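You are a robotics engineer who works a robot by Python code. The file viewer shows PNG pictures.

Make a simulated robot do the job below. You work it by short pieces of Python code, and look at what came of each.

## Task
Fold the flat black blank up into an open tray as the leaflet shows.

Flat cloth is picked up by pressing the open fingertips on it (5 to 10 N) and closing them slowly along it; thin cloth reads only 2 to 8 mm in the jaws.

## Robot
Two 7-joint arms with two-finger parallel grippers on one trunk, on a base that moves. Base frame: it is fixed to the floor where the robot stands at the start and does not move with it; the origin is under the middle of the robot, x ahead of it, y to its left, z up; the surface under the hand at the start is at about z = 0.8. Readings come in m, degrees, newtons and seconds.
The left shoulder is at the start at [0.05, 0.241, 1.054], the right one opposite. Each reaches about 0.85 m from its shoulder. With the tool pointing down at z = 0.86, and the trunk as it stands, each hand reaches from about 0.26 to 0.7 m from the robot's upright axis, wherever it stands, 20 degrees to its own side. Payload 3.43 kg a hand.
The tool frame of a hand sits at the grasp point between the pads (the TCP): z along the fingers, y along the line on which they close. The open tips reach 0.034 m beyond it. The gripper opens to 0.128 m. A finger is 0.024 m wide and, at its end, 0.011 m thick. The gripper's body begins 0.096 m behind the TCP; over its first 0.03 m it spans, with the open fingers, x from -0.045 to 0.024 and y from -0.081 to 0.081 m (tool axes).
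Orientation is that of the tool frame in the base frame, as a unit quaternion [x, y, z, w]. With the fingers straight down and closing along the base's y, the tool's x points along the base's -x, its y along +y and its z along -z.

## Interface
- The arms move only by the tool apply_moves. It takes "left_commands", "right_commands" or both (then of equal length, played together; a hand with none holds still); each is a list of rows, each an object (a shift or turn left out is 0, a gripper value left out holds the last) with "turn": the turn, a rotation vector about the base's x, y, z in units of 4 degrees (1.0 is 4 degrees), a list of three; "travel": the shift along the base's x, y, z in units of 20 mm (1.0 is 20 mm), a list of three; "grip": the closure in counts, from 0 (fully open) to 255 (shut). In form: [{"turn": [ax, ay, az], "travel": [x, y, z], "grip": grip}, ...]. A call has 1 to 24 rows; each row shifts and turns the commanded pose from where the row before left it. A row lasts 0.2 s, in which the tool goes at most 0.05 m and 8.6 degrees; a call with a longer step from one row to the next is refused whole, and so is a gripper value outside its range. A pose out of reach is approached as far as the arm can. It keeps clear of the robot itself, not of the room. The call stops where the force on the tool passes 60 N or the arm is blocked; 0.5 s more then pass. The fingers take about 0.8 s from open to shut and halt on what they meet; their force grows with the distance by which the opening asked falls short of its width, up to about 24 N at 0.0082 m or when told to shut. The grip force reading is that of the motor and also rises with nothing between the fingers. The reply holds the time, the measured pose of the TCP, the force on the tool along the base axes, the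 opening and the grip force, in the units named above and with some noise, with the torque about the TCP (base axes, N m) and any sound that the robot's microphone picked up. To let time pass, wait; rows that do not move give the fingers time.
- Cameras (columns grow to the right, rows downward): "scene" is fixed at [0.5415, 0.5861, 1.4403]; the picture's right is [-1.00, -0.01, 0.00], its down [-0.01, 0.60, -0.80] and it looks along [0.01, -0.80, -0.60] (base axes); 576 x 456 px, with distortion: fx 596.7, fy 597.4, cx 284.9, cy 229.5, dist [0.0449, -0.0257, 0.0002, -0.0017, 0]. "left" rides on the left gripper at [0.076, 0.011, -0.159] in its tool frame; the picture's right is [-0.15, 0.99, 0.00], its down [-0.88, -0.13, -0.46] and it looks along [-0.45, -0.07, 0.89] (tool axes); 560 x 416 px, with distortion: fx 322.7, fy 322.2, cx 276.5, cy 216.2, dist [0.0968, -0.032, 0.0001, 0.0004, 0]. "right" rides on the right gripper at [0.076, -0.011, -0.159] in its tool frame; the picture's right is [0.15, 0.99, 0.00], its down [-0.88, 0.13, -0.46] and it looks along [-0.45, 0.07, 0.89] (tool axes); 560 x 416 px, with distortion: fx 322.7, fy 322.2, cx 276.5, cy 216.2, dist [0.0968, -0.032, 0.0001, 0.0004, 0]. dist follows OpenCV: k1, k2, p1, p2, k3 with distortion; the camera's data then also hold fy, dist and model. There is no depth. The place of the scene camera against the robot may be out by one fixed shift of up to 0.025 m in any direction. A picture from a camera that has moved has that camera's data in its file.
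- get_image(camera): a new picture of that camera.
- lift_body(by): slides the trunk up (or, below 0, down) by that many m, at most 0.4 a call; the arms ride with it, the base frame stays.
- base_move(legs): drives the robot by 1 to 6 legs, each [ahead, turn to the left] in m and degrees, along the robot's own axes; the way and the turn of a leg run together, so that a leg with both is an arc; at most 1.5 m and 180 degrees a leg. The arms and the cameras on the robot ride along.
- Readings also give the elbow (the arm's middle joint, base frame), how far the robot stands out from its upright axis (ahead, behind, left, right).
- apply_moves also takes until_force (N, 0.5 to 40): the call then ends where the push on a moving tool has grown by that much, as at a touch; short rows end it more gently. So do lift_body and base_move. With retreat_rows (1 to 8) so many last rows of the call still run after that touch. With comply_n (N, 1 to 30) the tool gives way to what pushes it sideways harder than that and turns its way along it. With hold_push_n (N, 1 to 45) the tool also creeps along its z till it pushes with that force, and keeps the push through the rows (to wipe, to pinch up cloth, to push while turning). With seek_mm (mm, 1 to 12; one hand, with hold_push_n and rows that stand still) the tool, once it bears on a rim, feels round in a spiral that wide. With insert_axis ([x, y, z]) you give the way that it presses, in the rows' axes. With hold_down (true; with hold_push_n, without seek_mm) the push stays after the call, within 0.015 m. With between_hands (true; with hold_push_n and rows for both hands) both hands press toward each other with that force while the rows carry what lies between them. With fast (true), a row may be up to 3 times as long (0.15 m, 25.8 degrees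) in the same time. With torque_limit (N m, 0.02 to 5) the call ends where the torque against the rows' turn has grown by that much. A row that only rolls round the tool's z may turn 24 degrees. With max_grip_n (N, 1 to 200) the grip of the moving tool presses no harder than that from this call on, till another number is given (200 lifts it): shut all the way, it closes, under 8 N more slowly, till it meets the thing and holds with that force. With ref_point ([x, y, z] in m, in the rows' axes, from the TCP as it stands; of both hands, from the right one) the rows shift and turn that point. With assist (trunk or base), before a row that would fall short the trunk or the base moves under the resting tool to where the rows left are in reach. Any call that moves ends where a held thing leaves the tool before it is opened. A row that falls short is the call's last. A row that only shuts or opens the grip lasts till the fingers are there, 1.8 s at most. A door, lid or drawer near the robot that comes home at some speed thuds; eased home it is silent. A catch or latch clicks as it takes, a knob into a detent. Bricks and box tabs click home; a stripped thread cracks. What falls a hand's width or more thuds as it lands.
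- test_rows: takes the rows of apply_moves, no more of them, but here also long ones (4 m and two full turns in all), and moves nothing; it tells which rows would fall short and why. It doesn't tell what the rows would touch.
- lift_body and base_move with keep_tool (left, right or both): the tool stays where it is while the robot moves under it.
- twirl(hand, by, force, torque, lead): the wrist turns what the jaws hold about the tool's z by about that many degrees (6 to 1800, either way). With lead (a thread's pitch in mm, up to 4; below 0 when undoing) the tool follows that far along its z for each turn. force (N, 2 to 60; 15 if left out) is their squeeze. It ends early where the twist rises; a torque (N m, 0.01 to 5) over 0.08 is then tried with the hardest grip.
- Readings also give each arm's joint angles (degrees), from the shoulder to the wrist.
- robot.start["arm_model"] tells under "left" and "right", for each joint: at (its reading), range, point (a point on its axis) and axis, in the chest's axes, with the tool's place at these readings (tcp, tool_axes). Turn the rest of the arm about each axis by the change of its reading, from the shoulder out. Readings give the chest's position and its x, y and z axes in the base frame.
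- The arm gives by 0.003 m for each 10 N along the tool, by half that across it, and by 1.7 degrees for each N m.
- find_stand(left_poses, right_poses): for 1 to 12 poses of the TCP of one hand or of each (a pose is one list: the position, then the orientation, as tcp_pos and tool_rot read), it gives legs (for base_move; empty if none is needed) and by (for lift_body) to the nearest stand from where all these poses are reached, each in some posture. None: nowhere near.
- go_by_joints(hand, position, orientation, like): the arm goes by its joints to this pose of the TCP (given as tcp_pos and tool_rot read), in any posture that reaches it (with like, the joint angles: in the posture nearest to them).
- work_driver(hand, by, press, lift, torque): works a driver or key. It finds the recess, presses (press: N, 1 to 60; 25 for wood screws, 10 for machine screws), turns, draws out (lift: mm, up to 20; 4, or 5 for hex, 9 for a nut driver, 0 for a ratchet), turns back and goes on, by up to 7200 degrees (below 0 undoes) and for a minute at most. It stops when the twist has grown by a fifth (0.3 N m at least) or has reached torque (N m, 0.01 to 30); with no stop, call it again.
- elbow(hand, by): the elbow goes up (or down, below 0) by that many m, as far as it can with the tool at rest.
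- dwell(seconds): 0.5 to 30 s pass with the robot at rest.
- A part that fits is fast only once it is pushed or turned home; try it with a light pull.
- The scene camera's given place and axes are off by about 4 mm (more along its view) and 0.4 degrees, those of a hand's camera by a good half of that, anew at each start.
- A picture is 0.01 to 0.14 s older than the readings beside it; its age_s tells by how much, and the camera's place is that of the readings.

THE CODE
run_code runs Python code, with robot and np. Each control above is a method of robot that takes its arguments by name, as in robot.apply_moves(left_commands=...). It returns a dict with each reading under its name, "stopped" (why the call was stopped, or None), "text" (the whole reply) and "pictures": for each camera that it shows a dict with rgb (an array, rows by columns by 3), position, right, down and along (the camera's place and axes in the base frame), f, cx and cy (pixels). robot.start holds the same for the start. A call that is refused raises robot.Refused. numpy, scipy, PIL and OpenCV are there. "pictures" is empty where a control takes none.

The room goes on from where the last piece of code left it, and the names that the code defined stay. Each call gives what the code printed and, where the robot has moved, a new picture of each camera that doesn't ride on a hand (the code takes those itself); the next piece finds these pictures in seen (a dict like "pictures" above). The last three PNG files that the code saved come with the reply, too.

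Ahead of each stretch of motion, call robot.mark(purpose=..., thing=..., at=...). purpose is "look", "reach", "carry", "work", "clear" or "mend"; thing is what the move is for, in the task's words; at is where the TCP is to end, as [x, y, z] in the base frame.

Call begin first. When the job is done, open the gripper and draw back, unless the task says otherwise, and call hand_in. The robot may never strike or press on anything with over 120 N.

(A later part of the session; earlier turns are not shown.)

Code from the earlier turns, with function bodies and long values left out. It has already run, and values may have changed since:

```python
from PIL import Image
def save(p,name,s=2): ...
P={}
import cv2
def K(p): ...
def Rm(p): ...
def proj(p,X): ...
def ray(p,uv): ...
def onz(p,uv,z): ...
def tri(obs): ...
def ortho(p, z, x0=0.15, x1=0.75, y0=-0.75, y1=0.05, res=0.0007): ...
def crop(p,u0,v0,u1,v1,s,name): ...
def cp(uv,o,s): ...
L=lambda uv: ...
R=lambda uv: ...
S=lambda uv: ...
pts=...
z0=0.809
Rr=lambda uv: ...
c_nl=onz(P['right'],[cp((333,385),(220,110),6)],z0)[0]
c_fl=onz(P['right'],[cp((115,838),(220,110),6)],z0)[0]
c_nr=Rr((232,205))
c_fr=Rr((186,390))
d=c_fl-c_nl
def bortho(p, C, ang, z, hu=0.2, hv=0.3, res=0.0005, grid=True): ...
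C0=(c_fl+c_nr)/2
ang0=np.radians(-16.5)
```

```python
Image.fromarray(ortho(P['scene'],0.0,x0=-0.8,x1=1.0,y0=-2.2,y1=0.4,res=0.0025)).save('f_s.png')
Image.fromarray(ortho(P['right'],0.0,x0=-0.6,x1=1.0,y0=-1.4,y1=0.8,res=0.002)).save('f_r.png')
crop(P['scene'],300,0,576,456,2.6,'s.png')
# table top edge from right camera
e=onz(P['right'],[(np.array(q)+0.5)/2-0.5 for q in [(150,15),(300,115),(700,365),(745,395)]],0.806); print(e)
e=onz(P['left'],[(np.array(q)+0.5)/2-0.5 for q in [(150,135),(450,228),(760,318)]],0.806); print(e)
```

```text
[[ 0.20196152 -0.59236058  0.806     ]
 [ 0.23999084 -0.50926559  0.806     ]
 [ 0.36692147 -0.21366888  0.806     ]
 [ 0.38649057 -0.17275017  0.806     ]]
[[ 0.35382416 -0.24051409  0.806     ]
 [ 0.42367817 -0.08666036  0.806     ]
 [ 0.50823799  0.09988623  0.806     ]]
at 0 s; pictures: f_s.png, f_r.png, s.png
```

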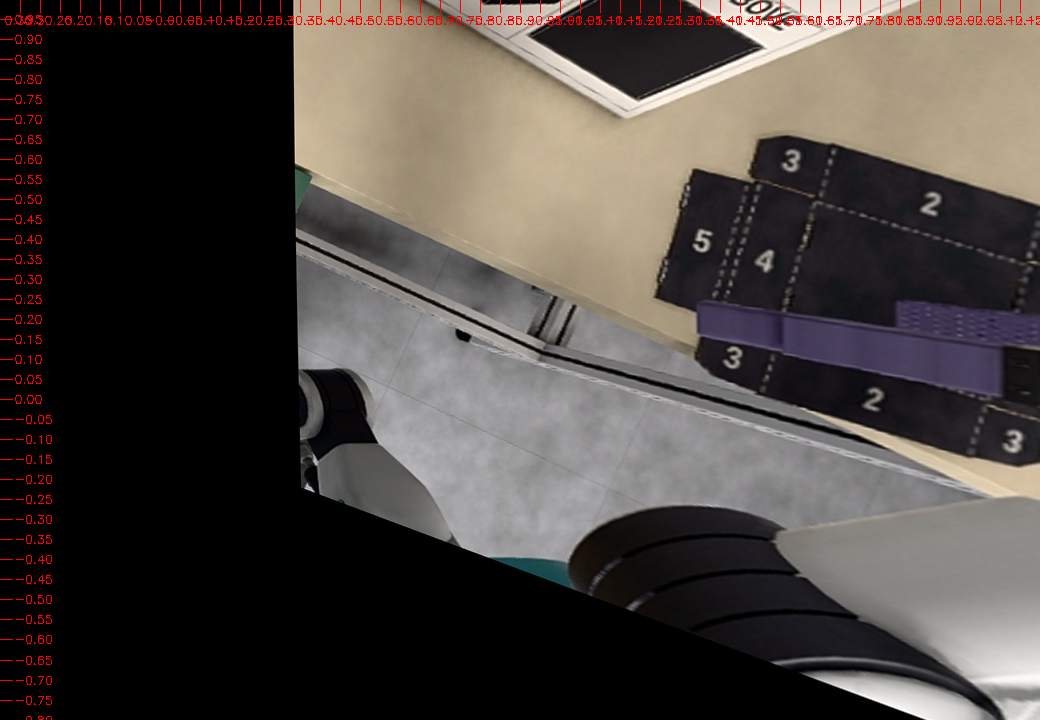

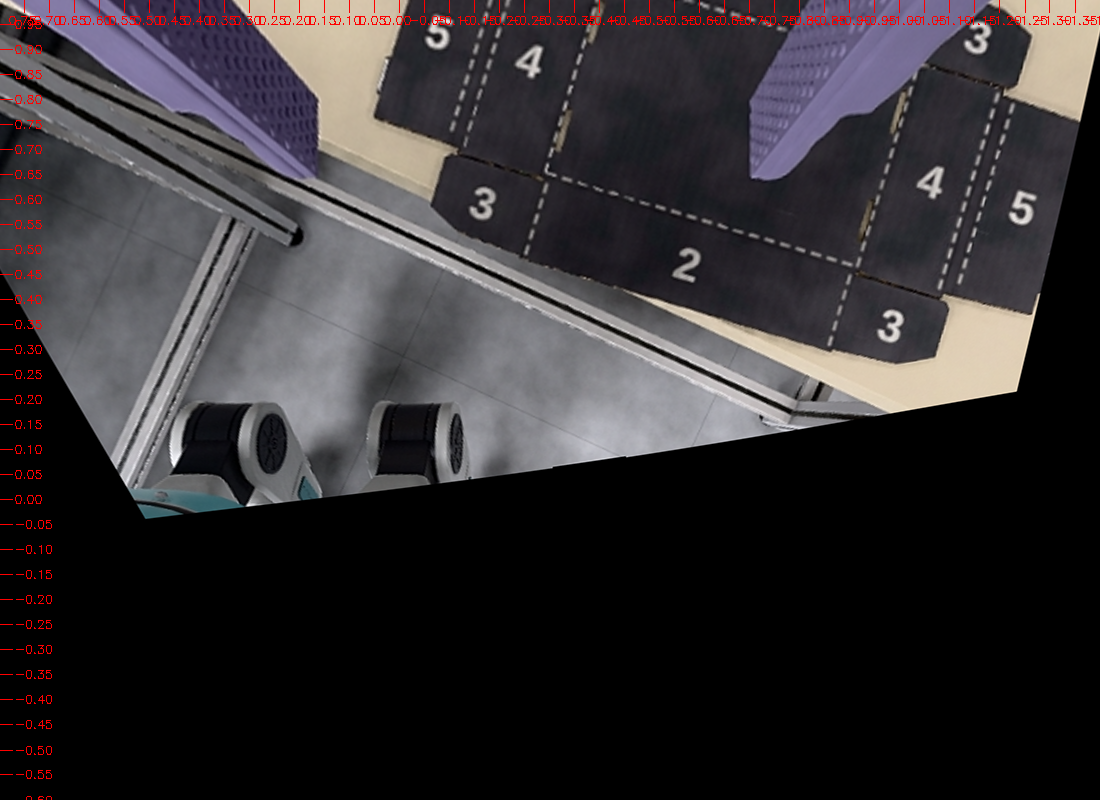

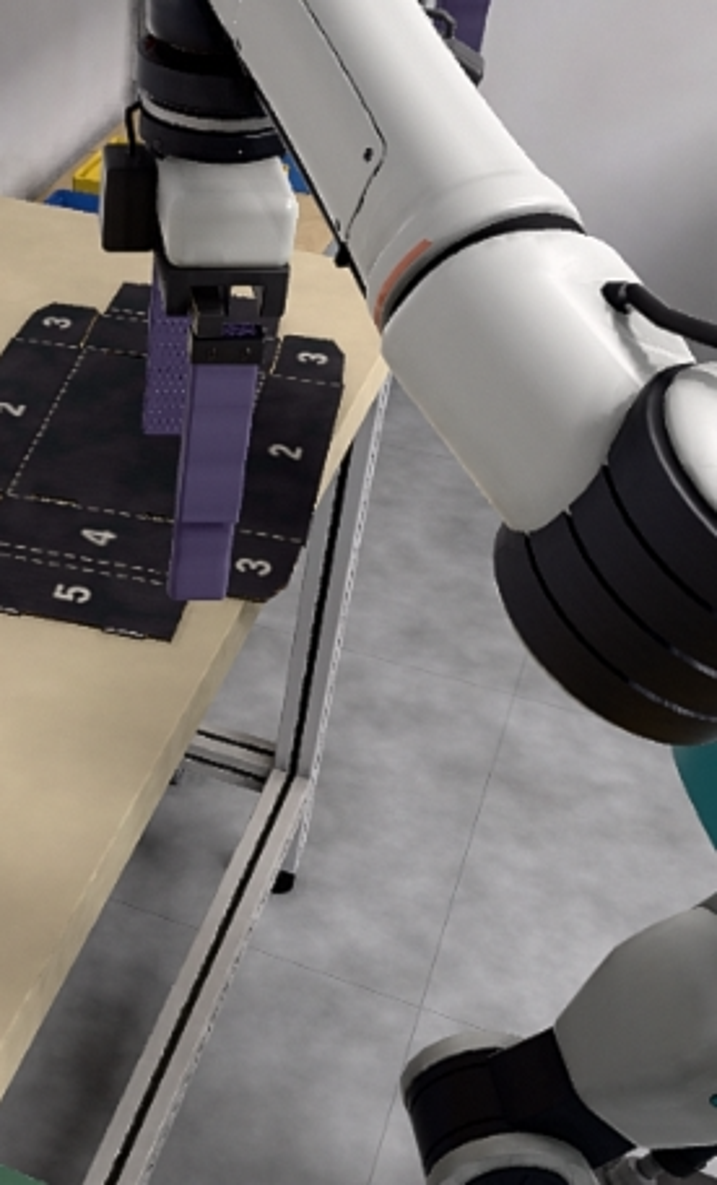

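```python
from scipy.spatial.transform import Rotation as Rot
from scipy.optimize import least_squares
AM=robot.start['arm_model']
def fk(h,q):
    m=AM[h]; R=np.eye(3); t=np.zeros(3); pts=[]
    for i in range(7):
        a=np.array(m['axis'][i]); a=a/np.linalg.norm(a); p=np.array(m['point'][i])
        pts.append(R@p+t)
        Ri=Rot.from_rotvec(a*np.radians(q[i]-m['at'][i])).as_matrix()
        t=R@(p-Ri@p)+t; R=R@Ri
    return R@np.array(m['tcp'])+t, R@np.array(m['tool_axes']).T, np.array(pts)
def ik(h,pos,Rt,q0,w=0.002):
    rg=np.array(AM[h]['range']); q0=np.clip(q0,rg[:,0]+1.01,rg[:,1]-1.01)
    def f(q):
        p,R,_=fk(h,q)
        return np.r_[(p-pos)*100,Rot.from_matrix(R@Rt.T).as_rotvec()*30,(q-q0)*w]
    s=least_squares(f,q0,bounds=(rg[:,0]+1,rg[:,1]-1))
    return s.x,np.linalg.norm(s.fun[:6])
Rdef=np.diag([-1.,1,-1])
def Rx(d): return Rot.from_euler('x',d,degrees=True).as_matrix()
def Ry(d): return Rot.from_euler('y',d,degrees=True).as_matrix()
def Rz(d): return Rot.from_euler('z',d,degrees=True).as_matrix()
def path(h,poses,q,chestz=1.054):
    for name,pos,Rt in poses:
        p0,R0,_=fk(h,q); pos=np.array(pos)-[0,0,chestz]
        rv=Rot.from_matrix(Rt@R0.T).as_rotvec()
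        for s in np.linspace(0,1,6)[1:]:
            q,e=ik(h,p0+(pos-p0)*s,Rot.from_rotvec(rv*s).as_matrix()@R0,q)
        print(h,name,q.round(0),'err %.2f'%e,'elbow',(fk(h,q)[2][3]+[0,0,chestz]).round(2))
    return q
D=0.455
for cz in [1.054,1.17]:
  print(cz)
  path('left',[('near',[D-0.153,0.1,0.84],Rdef),('near15',[D-0.153,0.1,0.84],Ry(-15)@Rdef),('far',[D+0.153,0.08,0.84],Rdef),('ear',[D-0.1,0.17,0.86],Rdef),('end',[D,0.265,0.84],Rdef),('in',[D,0.08,0.88],Rdef),('hold',[D,0.06,0.84],Rx(-30)@Rdef)],np.array(AM['left']['at']),cz)
  path('right',[('hold',[D,-0.08,0.84],Rx(30)@Rdef),('hold2',[D,-0.02,0.84],Rx(35)@Rdef),('ear',[D-0.1,-0.17,0.86],Rdef),('ear',[D+0.1,-0.17,0.86],Rdef),('end',[D,-0.265,0.84],Rdef),('in',[D,-0.08,0.88],Rdef)],np.array(AM['right']['at']),cz)
```

```text
1.054
left near [ 91.  34. -86. 131. -87.  93. -83.] err 0.00 elbow [0.32 0.4  1.06]
left near15 [  93.   32.  -89.  142. -101.   95.  -71.] err 0.00 elbow [0.32 0.39 1.07]
left far [  91.    5.  -87.   44.  -91.   93. -142.] err 0.00 elbow [0.36 0.25 1.06]
left ear [  92.   48.  -83.  125.  -84.   96. -102.] err 0.00 elbow [0.27 0.46 1.06]
left end [  90.   54.  -85.  104.  -89.   94. -130.] err 0.00 elbow [0.25 0.48 1.05]
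left in [  94.   25.  -84.   95.  -86.   97. -109.] err 0.00 elbow [0.34 0.35 1.08]
left hold [  78.   41.  -76.  103.  -83.   72. -120.] err 0.00 elbow [0.29 0.43 1.01]
right hold [ -59.  145.   47.  104.  -43.   41. -142.] err 0.00 elbow [ 0.28 -0.41  1.18]
right hold2 [ -65.  146.   55.  105.  -47.   36. -136.] err 1.48 elbow [ 0.3  -0.4   1.16]
right ear [ -41.  146.   43.  125.  -62.   59. -113.] err 0.00 elbow [ 0.24 -0.4   1.24]
right ear [ -65.  146.   61.   87.  -69.   73. -135.] err 4.07 elbow [ 0.3  -0.4   1.16]
right end [ -60.  131.   55.  104.  -74.   75. -133.] err 0.00 elbow [ 0.24 -0.46  1.15]
right in [ -65.  146.   71.  106.  -72.   75. -113.] err 4.65 elbow [ 0.3  -0.4   1.16]
1.17
left near [  79.   34.  -99.  128. -107.   84.  -84.] err 0.00 elbow [0.31 0.4  1.12]
left near15 [  78.   32. -105.  138. -127.   89.  -71.] err 0.00 elbow [0.32 0.39 1.11]
left far [  81.    3.  -90.   39.  -95.   82. -144.] err 0.00 elbow [0.36 0.24 1.12]
left ear [  80.   48.  -94.  124. -102.   85. -103.] err 0.00 elbow [0.27 0.46 1.13]
left end [  79.   53.  -93.  102.  -99.   80. -130.] err 0.00 elbow [0.25 0.48 1.13]
left in [  83.   25.  -91.   96.  -97.   87. -109.] err 0.00 elbow [0.34 0.36 1.14]
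left hold [  67.   39.  -83.   98.  -91.   60. -127.] err 0.00 elbow [0.28 0.42 1.08]
right hold [ -65.  146.   36.  107.  -42.   23. -151.] err 3.96 elbow [ 0.3  -0.4   1.27]
right hold2 [ -65.  146.   38.  111.  -41.   18. -150.] err 7.25 elbow [ 0.3  -0.4   1.27]
right ear [ -63.  146.   44.  124.  -87.   53. -100.] err 0.00 elbow [ 0.29 -0.4   1.28]
right ear [ -65.  146.   45.   94.  -69.   52. -134.] err 7.33 elbow [ 0.3  -0.4   1.27]
right end [ -65.  141.   36.  102.  -75.   51. -132.] err 0.00 elbow [ 0.28 -0.43  1.26]
right in [ -65.  146.   54.  111.  -78.   56. -112.] err 7.41 elbow [ 0.3  -0.4   1.27]
at 0 s; pictures: none, as the robot has not moved
```

```python
def show(r,keys=('left','right')):
    print('t',r['clock'],'stopped',r['stopped'])
    for h in keys:
        print(' ',h,r[h+'_tcp_pos'],r[h+'_tool_rot'],'F',r[h+'_ft_force'],'T',r[h+'_torque'],'w',r[h+'_grip_width'],'gf',r[h+'_grip_force'],'q',r[h+'_joint angles'])
U0=np.array([np.cos(ang0),np.sin(ang0),0])
T=C0-0.455*U0
b=np.degrees(np.arctan2(T[1],T[0]+0.0015)); dist=np.hypot(T[0]+0.0015,T[1])
print(T,b,dist)
robot.mark(purpose='reach',thing='black blank',at=[float(C0[0]),float(C0[1]),1.056])
r=robot.base_move(legs=[[0,float(b+0.1)],[float(dist),0],[0,float(-16.5-b)]])
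print(r['text'])
def pics(cs=('scene','left','right')):
    for c in cs: P[c]=robot.get_image(camera=c)['pictures'][c]
pics()
save(P['left'],'left.png'); save(P['right'],'right.png')
```

```text
[-0.02938637 -0.3340522   0.809     ] -94.77193385130364 0.3352141437908764
clock: 9.7
left_tcp_pos: [0.3868, -0.4746, 1.0565]
left_tool_rot: [0.137, 0.991, 0.0, 0.0]
left_ft_force: [0.4, 0.5, -0.6]
left_torque: [-0.02, 0.0, 0.02]
left_grip_width: 0.1281
left_grip_force: 0.0
left_joint angles: [112.5, 1.9, -75.7, 67.6, -73.6, 111.6, -108.2]
left_elbow: [0.3556, -0.2029, 1.1789]
right_tcp_pos: [0.1477, -0.7334, 1.1162]
right_tool_rot: [0.137, 0.991, 0.0, 0.001]
right_ft_force: [-0.3, 0.7, -0.2]
right_torque: [0.0, -0.04, -0.01]
right_grip_width: 0.128
right_grip_force: 0.0
right_joint angles: [2.3, 121.4, 39.0, 108.2, -43.5, 112.1, -141.3]
right_elbow: [-0.1091, -0.8278, 1.2265]
trunk travel left (down, up): [-0.225, 0.176]
robot x, y, heading: [-0.0303, -0.3298, -15.8]
stands out: [0.485, 0.28, 0.299, 0.573]
chest position: [-0.0296, -0.3309, 1.0545]
chest axes: [[0.9623, -0.272, 0.0], [0.272, 0.9623, 0.0001], [0.0, -0.0001, 1.0]]
at 10 s; pictures: scene, left.png, right.png
```

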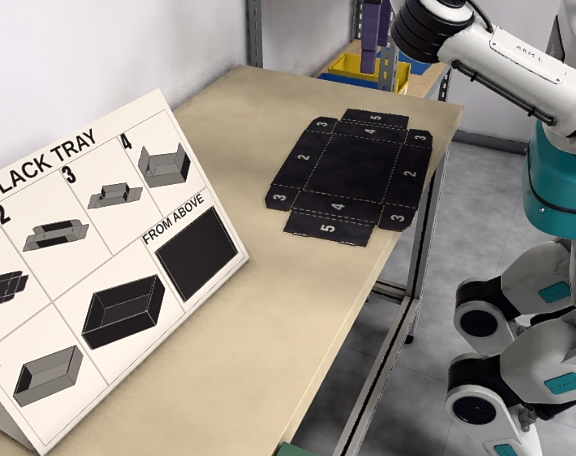

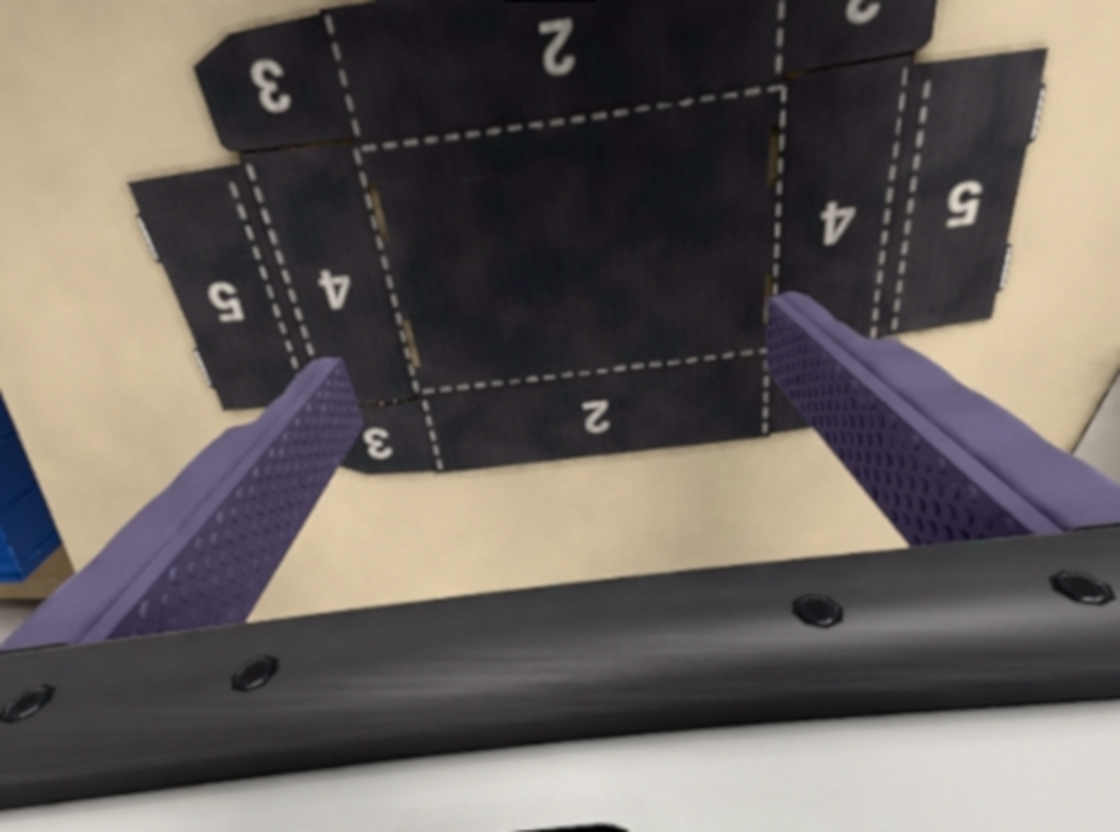

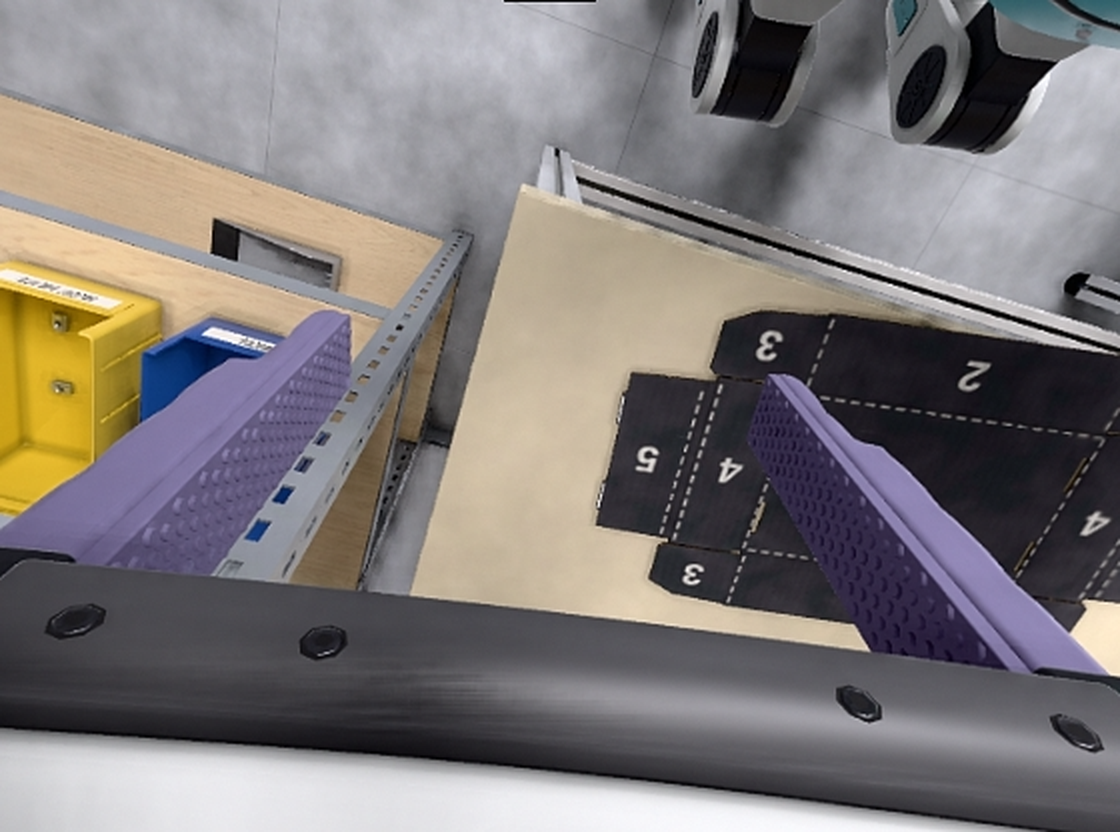

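```python
P0=dict(P)
h2=lambda q:(np.array(q,float)+0.5)/2-0.5
print('post foot',onz(P['right'],[h2((462,235))],0.0))
for z in [0.8,0.9,1.0,1.1]: print(z,onz(P['right'],[h2((270,575)),h2((295,575)),h2((215,575))],z).round(3).tolist())
print('table corner',onz(P['right'],[h2((525,186)),h2((412,595))],0.806))
Image.fromarray(bortho(P['left'],C0,ang0,z0)).save('o_l.png')
Image.fromarray(bortho(P['right'],C0,ang0,z0)).save('o_r.png')
crop(P['scene'],290,0,500,140,5,'s.png')
```

```text
post foot [[ 0.27385164 -0.92693567  0.        ]]
0.8 [[0.422, -1.03, 0.8], [0.425, -1.008, 0.8], [0.414, -1.077, 0.8]]
0.9 [[0.347, -0.965, 0.9], [0.35, -0.948, 0.9], [0.342, -1.003, 0.9]]
1.0 [[0.273, -0.901, 1.0], [0.275, -0.888, 1.0], [0.269, -0.928, 1.0]]
1.1 [[0.199, -0.836, 1.1], [0.201, -0.828, 1.1], [0.197, -0.853, 1.1]]
table corner [[ 0.1194984  -0.7496613   0.806     ]
 [ 0.45780012 -0.9063588   0.806     ]]
at 10 s; pictures: o_l.png, o_r.png, s.png
```

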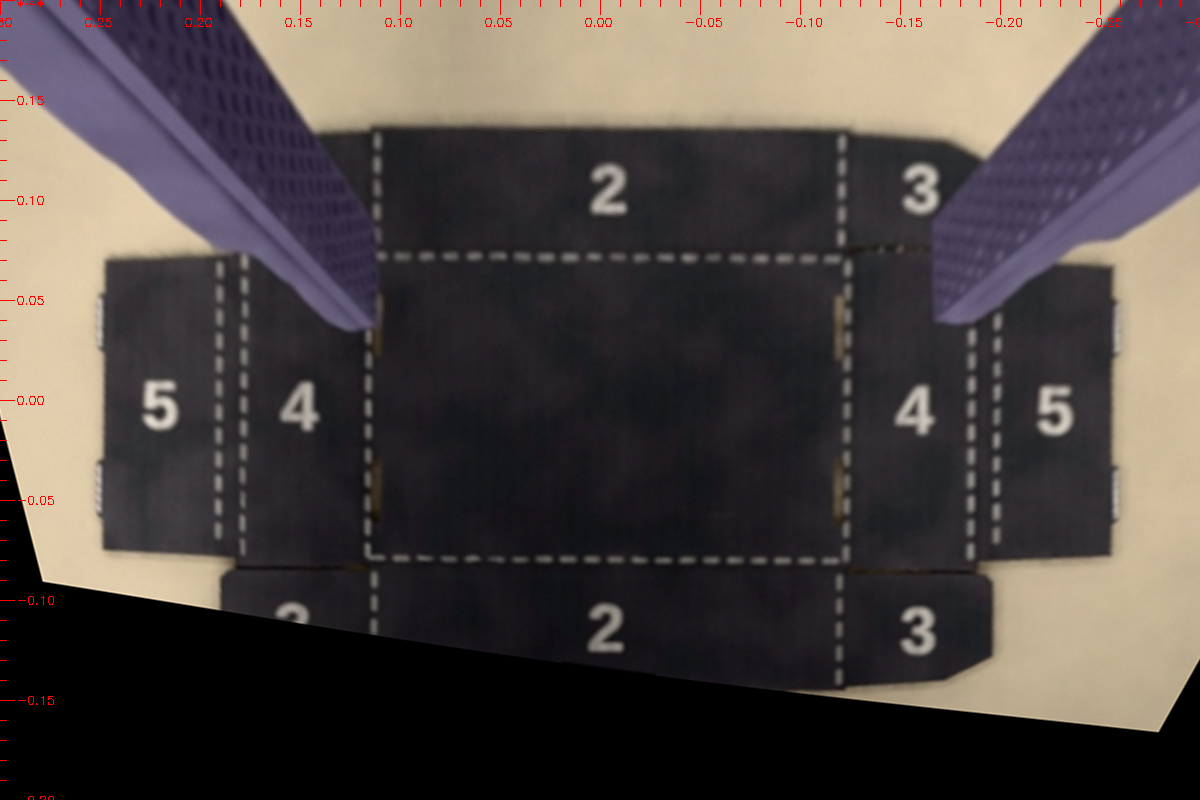

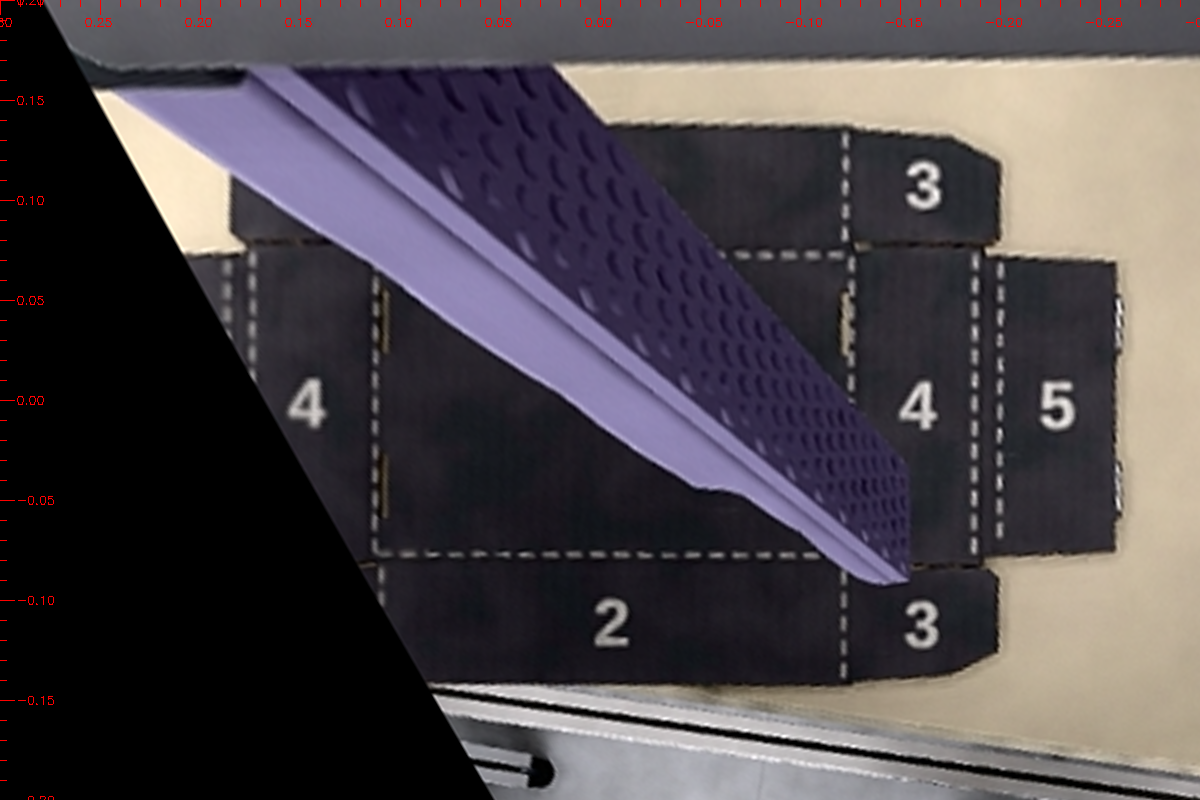

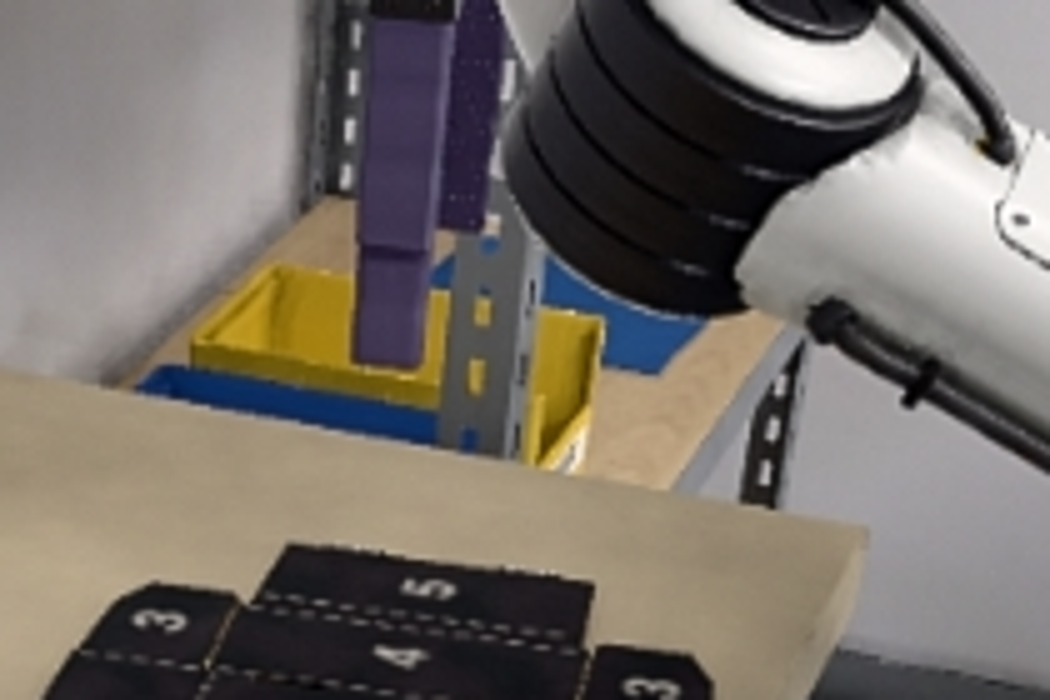

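```python
V0=np.array([-np.sin(ang0),np.cos(ang0),0])
B={'C':C0-0.004*U0-0.0037*V0,'ang':-16.8,'zt':0.806}
def RB(): return Rz(B['ang'])
def W(u,v,w): return np.array([B['C'][0],B['C'][1],B['zt']])+RB()@np.array([u,v,w])
def Bc(X): return RB().T@(np.asarray(X)-np.array([B['C'][0],B['C'][1],B['zt']]))
def ori(Rl=np.eye(3)): return RB()@Rl@Rdef
def tcp(tip,Rt): return W(*tip)-0.034*Rt[:,2]
S={'r':r}
def pose(h): return np.array(S['r'][h+'_tcp_pos']),Rot.from_quat(S['r'][h+'_tool_rot']).as_matrix()
def tipB(h):
    p,R=pose(h); return Bc(p+0.034*R[:,2])
def rep(hs=('left','right')):
    r=S['r']; print('t',r['clock'],'stopped:',r['stopped'],[l for l in r['text'].split('\n') if 'sound' in l or 'heard' in l or 'click' in l])
    for h in hs:
        p,R=pose(h)
        print(' ',h,'tip',(tipB(h)*1000).round(1),'rot',Rot.from_matrix(RB().T@R@Rdef.T).as_rotvec(degrees=True).round(1),'F',(RB().T@r[h+'_ft_force']).round(1),'T',(RB().T@r[h+'_torque']).round(2),'w',r[h+'_grip_width'],'gf',r[h+'_grip_force'],'q',np.round(r[h+'_joint angles']).astype(int).tolist())
def mkrows(p,R,poses,grips=None):
    rows=[]
    for i,(p1,R1) in enumerate(poses):
        row={'travel':((p1-p)/0.02).tolist(),'turn':(Rot.from_matrix(R1@R.T).as_rotvec(degrees=True)/4).tolist()}
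        if grips is not None and grips[i] is not None: row['grip']=int(round(grips[i]))
        rows.append(row); p,R=p1,R1
    return rows
from scipy.interpolate import PchipInterpolator
def smooth(p,R,way,Rend,n=None,step=0.035,rstep=7.0,rfrac=1.0):
    # a smooth path through TCP waypoints, eased at both ends
    pts=np.array([p]+list(way)); d=np.r_[0,np.cumsum(np.linalg.norm(np.diff(pts,axis=0),axis=1)+1e-6)]
    f=PchipInterpolator(d/d[-1],pts); rv=Rot.from_matrix(Rend@R.T).as_rotvec()
    if n is None: n=int(np.ceil(1.25*max(d[-1]/step,np.degrees(np.linalg.norm(rv))/rstep/rfrac,1)))
    s=np.linspace(0,1,n+1)[1:]; s=0.55*s+0.45*(3*s**2-2*s**3)
    return [(f(x),Rot.from_rotvec(rv*min(1,x/rfrac)).as_matrix()@R) for x in s]
def go(left=None,right=None,**kw):
    a={}
    if left is not None: a['left_commands']=left
    if right is not None: a['right_commands']=right
    S['r']=robot.apply_moves(**a,**kw); return S['r']
def mark(pu,th,at): robot.mark(purpose=pu,thing=th,at=[float(x) for x in at])
RhR=ori(Rx(32)); pR=tcp((0,-0.05,0.03),RhR)
pL=tcp((-0.160,0.095,0.025),ori())
p,R=pose('left'); rowsL=mkrows(p,R,smooth(p,R,[pL],ori()))
p,R=pose('right'); rowsR=mkrows(p,R,smooth(p,R,[pR],RhR))
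print(robot.test_rows(left_commands=rowsL)['text']); print(robot.test_rows(right_commands=rowsR)['text'])
chest=np.array(r['chest position']); CA=np.array(r['chest axes']).T
print(CA)
CA=Rz(-15.8)
qR,e=ik('right',CA.T@(pR-chest),CA.T@RhR,np.array([78,41,-76,103,-83,72,-120.])); print(qR,e)
q0=np.array(r['right_joint angles'])
for s in np.linspace(0,1,11):
    t,Rt,pts=fk('right',q0+(qR-q0)*s); print(round(s,1),'tcp',(t+[0,0,1.054]).round(2),'z',Rt[:,2].round(2),'wrist',(pts[5]+[0,0,1.054]).round(2),'elbow',(pts[3]+[0,0,1.054]).round(2))
```

```text
every row is in reach
every row is in reach
[[ 9.623e-01  2.720e-01  0.000e+00]
 [-2.720e-01  9.623e-01 -1.000e-04]
 [ 0.000e+00  1.000e-04  1.000e+00]]
[  78.48997432   45.2417134   -73.4022691   105.70119177  -79.37891491
   72.49519286 -121.27994211] 7.278034806291127e-05
0.0 tcp [ 0.28 -0.34  1.12] z [ 0.  0. -1.] wrist [ 0.28 -0.34  1.35] elbow [ 0.06 -0.5   1.23]
0.1 tcp [ 0.3  -0.37  1.09] z [ 0.06  0.13 -0.99] wrist [ 0.28 -0.4   1.33] elbow [ 0.04 -0.52  1.19]
0.2 tcp [ 0.31 -0.38  1.06] z [ 0.1   0.26 -0.96] wrist [ 0.29 -0.44  1.29] elbow [ 0.04 -0.54  1.15]
0.3 tcp [ 0.34 -0.39  1.03] z [ 0.14  0.37 -0.92] wrist [ 0.3  -0.47  1.24] elbow [ 0.05 -0.55  1.11]
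0.4 tcp [ 0.36 -0.37  0.99] z [ 0.15  0.46 -0.88] wrist [ 0.33 -0.48  1.2 ] elbow [ 0.07 -0.55  1.07]
0.5 tcp [ 0.39 -0.34  0.96] z [ 0.15  0.53 -0.83] wrist [ 0.36 -0.47  1.16] elbow [ 0.09 -0.55  1.03]
0.6 tcp [ 0.42 -0.3   0.93] z [ 0.12  0.59 -0.8 ] wrist [ 0.39 -0.44  1.12] elbow [ 0.13 -0.54  1.01]
0.7 tcp [ 0.44 -0.25  0.91] z [ 0.09  0.61 -0.79] wrist [ 0.41 -0.39  1.1 ] elbow [ 0.16 -0.52  0.99]
0.8 tcp [ 0.45 -0.19  0.89] z [ 0.05  0.61 -0.79] wrist [ 0.44 -0.33  1.08] elbow [ 0.2  -0.5   0.99]
0.9 tcp [ 0.45 -0.13  0.88] z [ 0.02  0.59 -0.81] wrist [ 0.45 -0.27  1.07] elbow [ 0.24 -0.48  1.  ]
1.0 tcp [ 0.45 -0.08  0.86] z [ 0.01  0.53 -0.85] wrist [ 0.45 -0.21  1.06] elbow [ 0.28 -0.45  1.01]
at 10 s; pictures: scene
```

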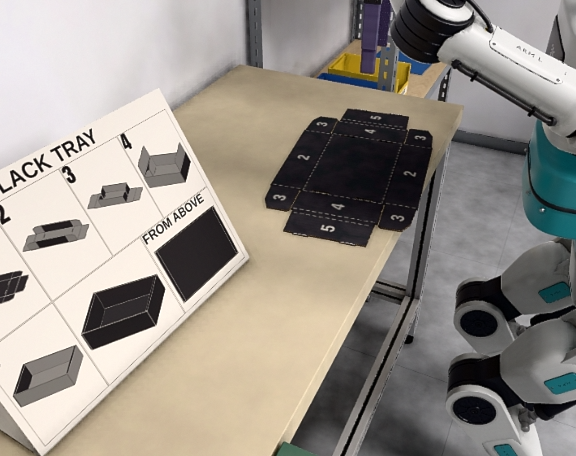

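```python
n=13
p,R=pose('left'); rowsL=mkrows(p,R,smooth(p,R,[pL],ori(),n=n),[255]*n)
p,R=pose('right'); rowsR=mkrows(p,R,smooth(p,R,[pR],RhR,n=n),[255]*n)
print(max(np.linalg.norm(x['travel'])*0.02 for x in rowsR))
mark('reach','black blank',pR)
go(rowsL,rowsR); rep(); print(S['r']['text'])
pics(); save(P['left'],'left.png'); save(P['right'],'right.png')
```

```text
0.03756672560369327
t 12.8 stopped: None []
  left tip [-160.4   95.4   24.1] rot [-0.1  0.1  0.2] F [ 0.2 -0.4 -0.9] T [-0.02 -0.03 -0.01] w 0.0 gf 18.8 q [106, 31, -94, 131, -77, 84, -83]
  right tip [  0.  -49.2  30.8] rot [32.  0.  0.] F [-0.6 -0.4  0.8] T [ 0.01 -0.01  0.  ] w 0.0 gf 18.7 q [-56, 143, 47, 106, -40, 41, -143]
clock: 12.8
left_tcp_pos: [0.2761, -0.328, 0.8641]
left_tool_rot: [0.144, 0.99, -0.001, -0.001]
left_ft_force: [0.1, -0.4, -0.9]
left_torque: [-0.03, -0.02, -0.01]
left_grip_width: 0.0
left_grip_force: 18.8
left_joint angles: [105.5, 31.4, -94.1, 130.6, -77.3, 84.4, -82.7]
left_elbow: [0.3818, -0.0452, 1.1245]
right_tcp_pos: [0.3826, -0.5301, 0.8656]
right_tool_rot: [0.14, 0.951, 0.273, 0.04]
right_ft_force: [-0.7, -0.2, 0.8]
right_torque: [0.01, -0.01, 0.0]
right_grip_width: 0.0
right_grip_force: 18.7
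right_joint angles: [-55.9, 143.2, 47.2, 105.7, -39.7, 41.4, -142.6]
right_elbow: [0.1202, -0.8053, 1.1827]
left joints allow a turn about the tool's z of: [90.0, -310.0]
right joints allow a turn about the tool's z of: [320.0, -40.0]
trunk travel left (down, up): [-0.225, 0.176]
robot x, y, heading: [-0.0303, -0.3297, -15.8]
stands out: [0.5, 0.28, 0.444, 0.488]
chest position: [-0.0295, -0.3301, 1.052]
chest axes: [[0.9624, -0.2717, 0.0001], [0.2717, 0.9624, -0.0001], [-0.0001, 0.0001, 1.0]]
at 13 s; pictures: scene, left.png, right.png
```

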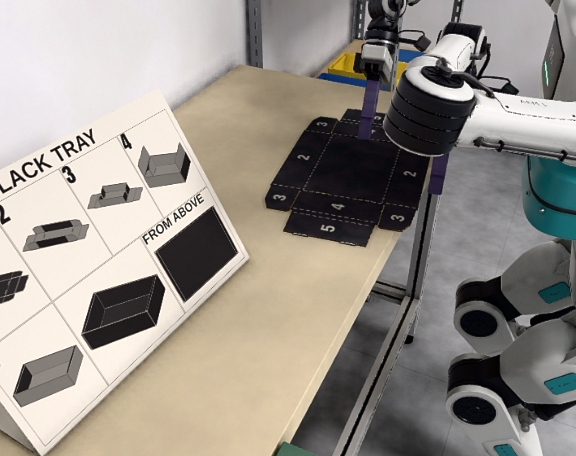

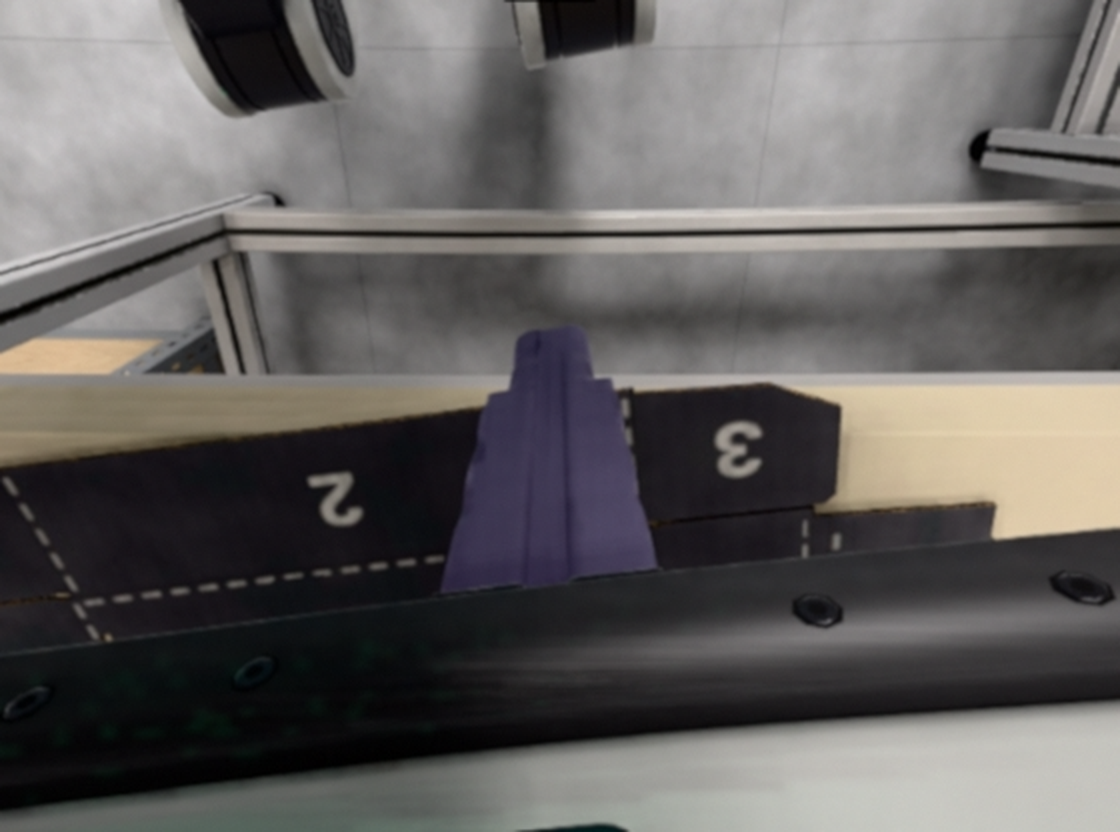

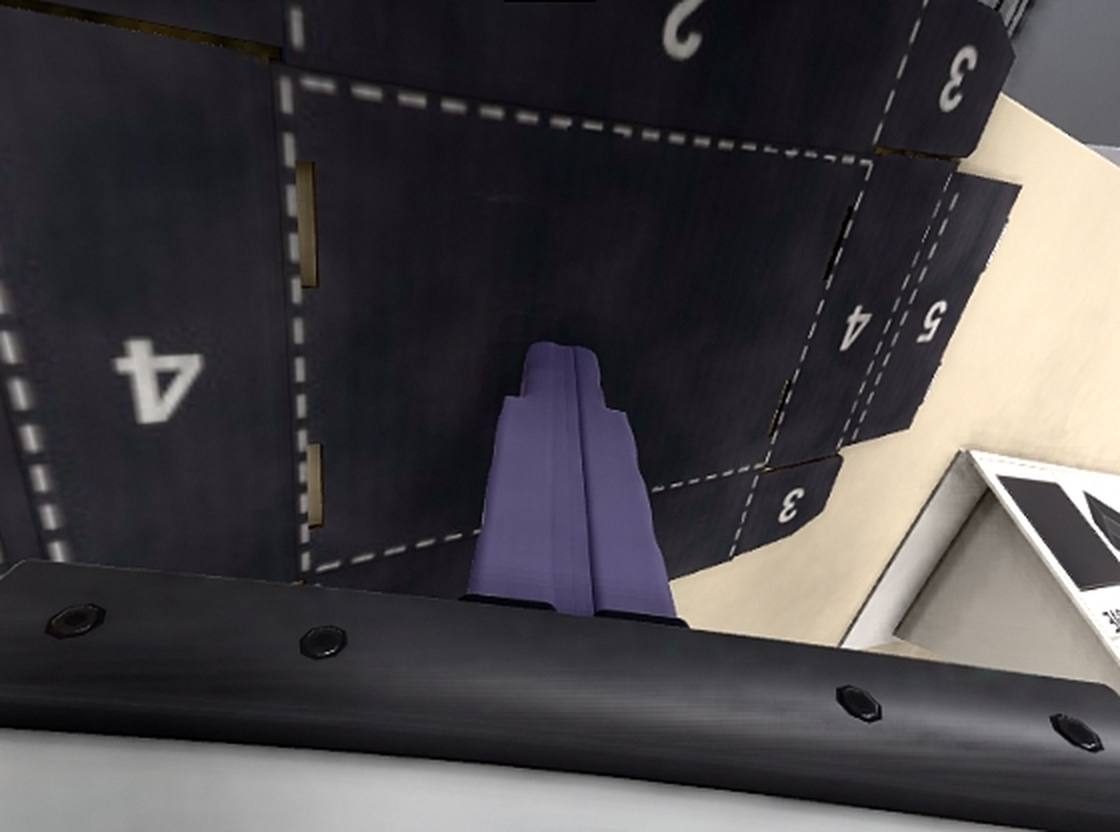

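```python
Image.fromarray(bortho(P['left'],B['C'],np.radians(B['ang']),0.809)).save('o_l.png')
Image.fromarray(bortho(P['right'],B['C'],np.radians(B['ang']),0.809)).save('o_r.png')
for nm,a,b_ in [('5corner',(1046,49),(994,504)),('nr base',(362,149),(84,604)),('ear',(932,42),(836,495)),('2',(557,47),(335,499))]:
    X,e=tri([(P0['left'],h2(a)),(P['left'],h2(b_))]); print(nm,X.round(4),Bc(X).round(4),e)
for nm,a,b_ in [('nl base',(783,89),(870,161)),('nr base',(362,149),(287,82)),('fr',(419,392),(307,572)),('4',(335,289),(160,381))]:
    X,e=tri([(P0['left'],h2(a)),(P['right'],h2(b_))]); print(nm,X.round(4),Bc(X).round(4),e)
```

```text
5corner [ 0.408  -0.1993  0.8026] [-0.0713  0.2567 -0.0034] [array([ 1.2, -0.2]), array([-1.5, -0.2])]
nr base [ 0.2969 -0.5557  0.8038] [-0.0745 -0.1166 -0.0022] [array([0.6, 0.5]), array([-1. , -0.3])]
ear [ 0.3792 -0.2523  0.8031] [-0.0835  0.1977 -0.0029] [array([ 0.8, -0. ]), array([-1. , -0.2])]
2 [ 0.2971 -0.4332  0.8038] [-0.1098  0.0008 -0.0022] [array([0.5, 0.4]), array([-0.7, -0.3])]
nl base [ 0.3678 -0.329   0.804 ] [-0.0723  0.121  -0.002 ] [array([-0. ,  1.6]), array([ 0.6, -1.9])]
nr base [ 0.2986 -0.5578  0.8006] [-0.0724 -0.118  -0.0054] [array([0.6, 2.5]), array([-0.4, -6.1])]
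fr [ 0.441  -0.602   0.8091] [ 0.0768 -0.1192  0.0031] [array([-0.5,  0.9]), array([ 1. , -2.1])]
4 [ 0.3582 -0.6131  0.8125] [ 0.0007 -0.1538  0.0065] [array([-0.4,  1.2]), array([ 1.1, -2.7])]
at 13 s; pictures: o_l.png, o_r.png
```

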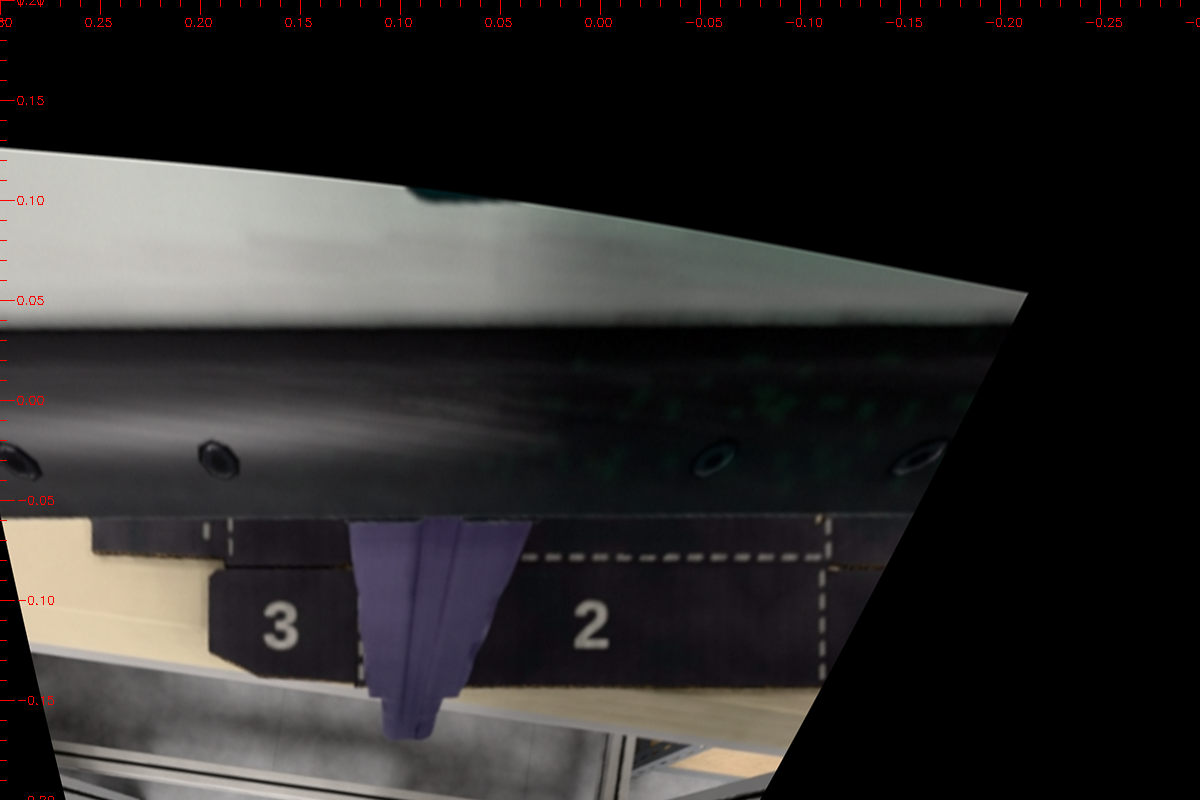

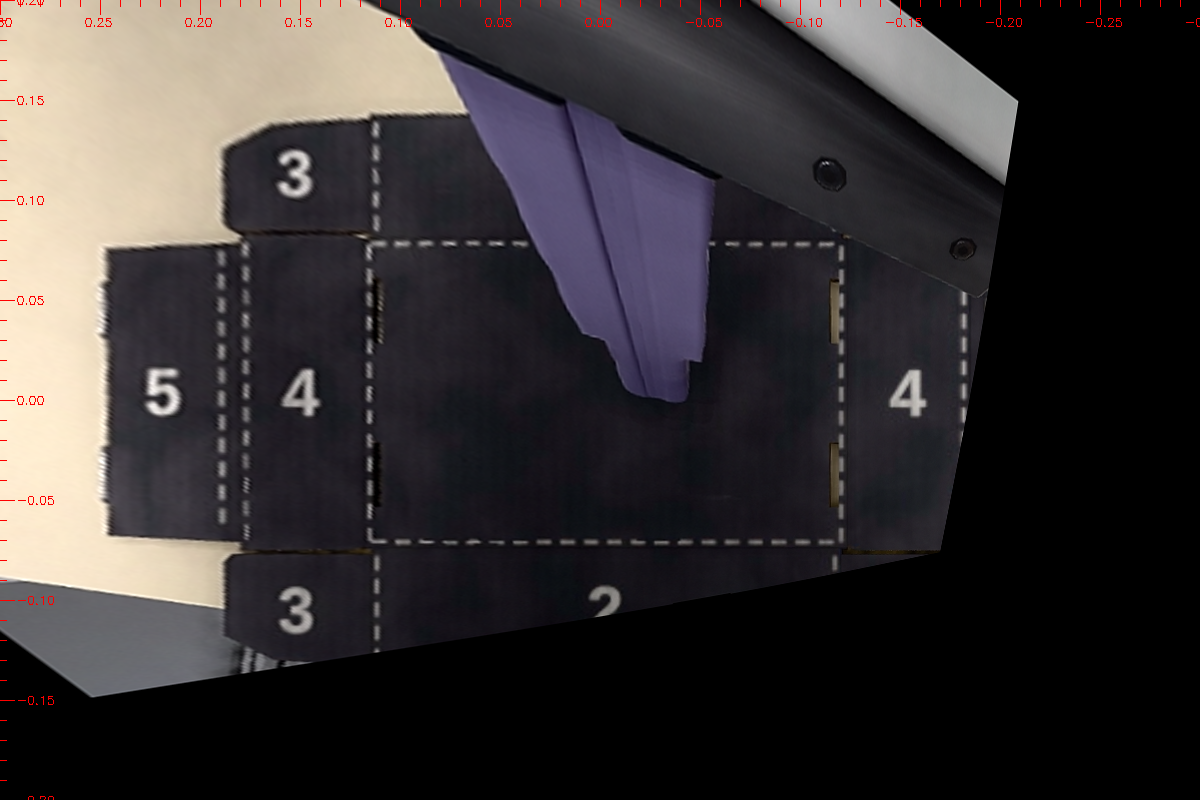

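```python
def trav(d,n=1,grip=None,turn=(0,0,0)):
    row={'travel':(RB()@np.array(d,float)/n/0.02).tolist(),'turn':(RB()@np.array(turn,float)/n/4).tolist()}
    if grip is not None: row['grip']=int(grip)
    return [dict(row) for _ in range(n)]
mark('work','black blank',tcp((0,-0.05,0.002),RhR))
go(right=trav((0,0,-0.036),9),until_force=4); rep(); print(S['r']['text'].split('\n')[:3])
touchR=tipB('right').copy()
go(right=trav((0,0,0),6),hold_push_n=25,insert_axis=[0,0,-1],hold_down=True); rep(); print(S['r']['text'])
```

```text
t 15.1 stopped: stopped in row 9 (right hand): the force on the tool changed by as much as was asked; the commanded pose now lies on the row's line, as far along as the tool got []
  left tip [-160.2   95.3   24.3] rot [-0.1  0.1  0.2] F [0.3 1.  0.3] T [-0.02 -0.02  0.04] w 0.0 gf 19.2 q [106, 31, -94, 130, -77, 84, -83]
  right tip [  1.6 -50.2   3.3] rot [32.  -0.1 -0.1] F [ 0.5 -0.7  2. ] T [ 0.02  0.02 -0.01] w 0.0 gf 18.7 q [-59, 144, 46, 106, -41, 38, -143]
['clock: 15.1', 'left_tcp_pos: [0.2763, -0.3281, 0.8643]', 'left_tool_rot: [0.144, 0.99, -0.001, -0.001]']
t 16.4 stopped: None []
  left tip [-163.4   95.9   25.7] rot [-0.2  0.1  0.2] F [ 0.2 -0.2 -0.8] T [ 0.03  0.01 -0.01] w 0.0 gf 18.8 q [105, 31, -94, 130, -77, 84, -83]
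  right tip [  2.1 -50.1  -0.1] rot [32.4 -0.4 -0.1] F [-5.4 -4.7 24.4] T [0.08 0.14 0.06] w 0.0 gf 18.2 q [-60, 143, 46, 106, -42, 37, -144]
clock: 16.4
left_tcp_pos: [0.2734, -0.3265, 0.8657]
left_tool_rot: [0.144, 0.99, -0.002, -0.001]
left_ft_force: [0.1, -0.2, -0.8]
left_mean force: [0.2, -0.25, -0.04]
left_torque: [0.03, 0.0, -0.01]
left_grip_width: 0.0
left_grip_force: 18.8
left_joint angles: [105.4, 31.4, -94.1, 130.5, -77.3, 84.4, -82.8]
left_elbow: [0.3818, -0.0452, 1.1245]
right_tcp_pos: [0.384, -0.5316, 0.8346]
right_tool_rot: [0.141, 0.95, 0.276, 0.044]
right_ft_force: [-6.5, -2.9, 24.4]
right_mean force: [-4.25, -2.76, 17.85]
right_still pressing with: 25
right_torque: [0.12, 0.11, 0.06]
right_grip_width: 0.0
right_grip_force: 18.2
right_joint angles: [-59.8, 143.3, 46.1, 105.6, -41.5, 37.4, -144.1]
right_elbow: [0.128, -0.8046, 1.1705]
right joints allow a turn about the tool's z of: [320.0, -30.0]
trunk travel left (down, up): [-0.224, 0.177]
robot x, y, heading: [-0.0303, -0.3298, -15.8]
stands out: [0.499, 0.28, 0.443, 0.488]
chest position: [-0.0298, -0.3304, 1.0522]
chest axes: [[0.9624, -0.2717, 0.0022], [0.2717, 0.9624, 0.0001], [-0.0022, 0.0005, 1.0]]
at 16 s; pictures: scene
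```

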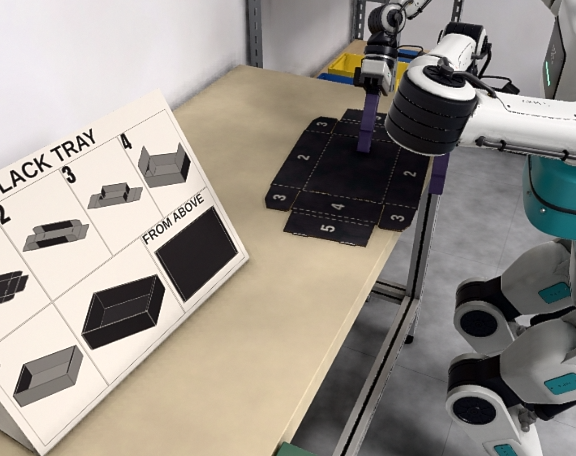

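```python
B['zt']=0.801
t=tipB('left'); print(t)
mark('reach','side wall 2 (near)',tcp((-0.154,0.095,-0.007),ori()))
d=np.array([-0.160,0.095,-0.007])-t
go(left=trav(d*0.6,1)+trav(d*0.4,1)); rep()
go(left=trav((0.012,0,0),8),until_force=3); rep()
pics(('left','right')); save(P['left'],'left.png'); save(P['right'],'right.png')
```

```text
[-0.1633798   0.09593877  0.03070034]
t 18.0 stopped: None []
  left tip [-156.1   95.5   -6.4] rot [-0.2  0.1  0.2] F [-0.   0.5 -0.2] T [ 0.02  0.01 -0.02] w 0.0 gf 18.9 q [101, 31, -98, 130, -84, 82, -83]
  right tip [  2.  -50.    4.9] rot [32.5 -0.1  0. ] F [-3.5 -4.6 25. ] T [0.06 0.18 0.02] w 0.0 gf 18.6 q [-60, 143, 46, 106, -41, 38, -144]
t 20.2 stopped: stopped in row 8 (left hand): the force on the tool changed by as much as was asked; the commanded pose now lies on the row's line, as far along as the tool got []
  left tip [-147.8   94.5   -6.9] rot [-0.2  0.1  0.2] F [-0.1  0.1  0. ] T [-0.04  0.02 -0.03] w 0.0 gf 18.8 q [101, 31, -98, 129, -84, 82, -84]
  right tip [  2.3 -49.8   4.8] rot [32.5 -0.2  0. ] F [-3.3 -5.4 24. ] T [0.08 0.17 0.05] w 0.0 gf 18.5 q [-60, 143, 46, 106, -42, 37, -144]
at 20 s; pictures: scene, left.png, right.png
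```

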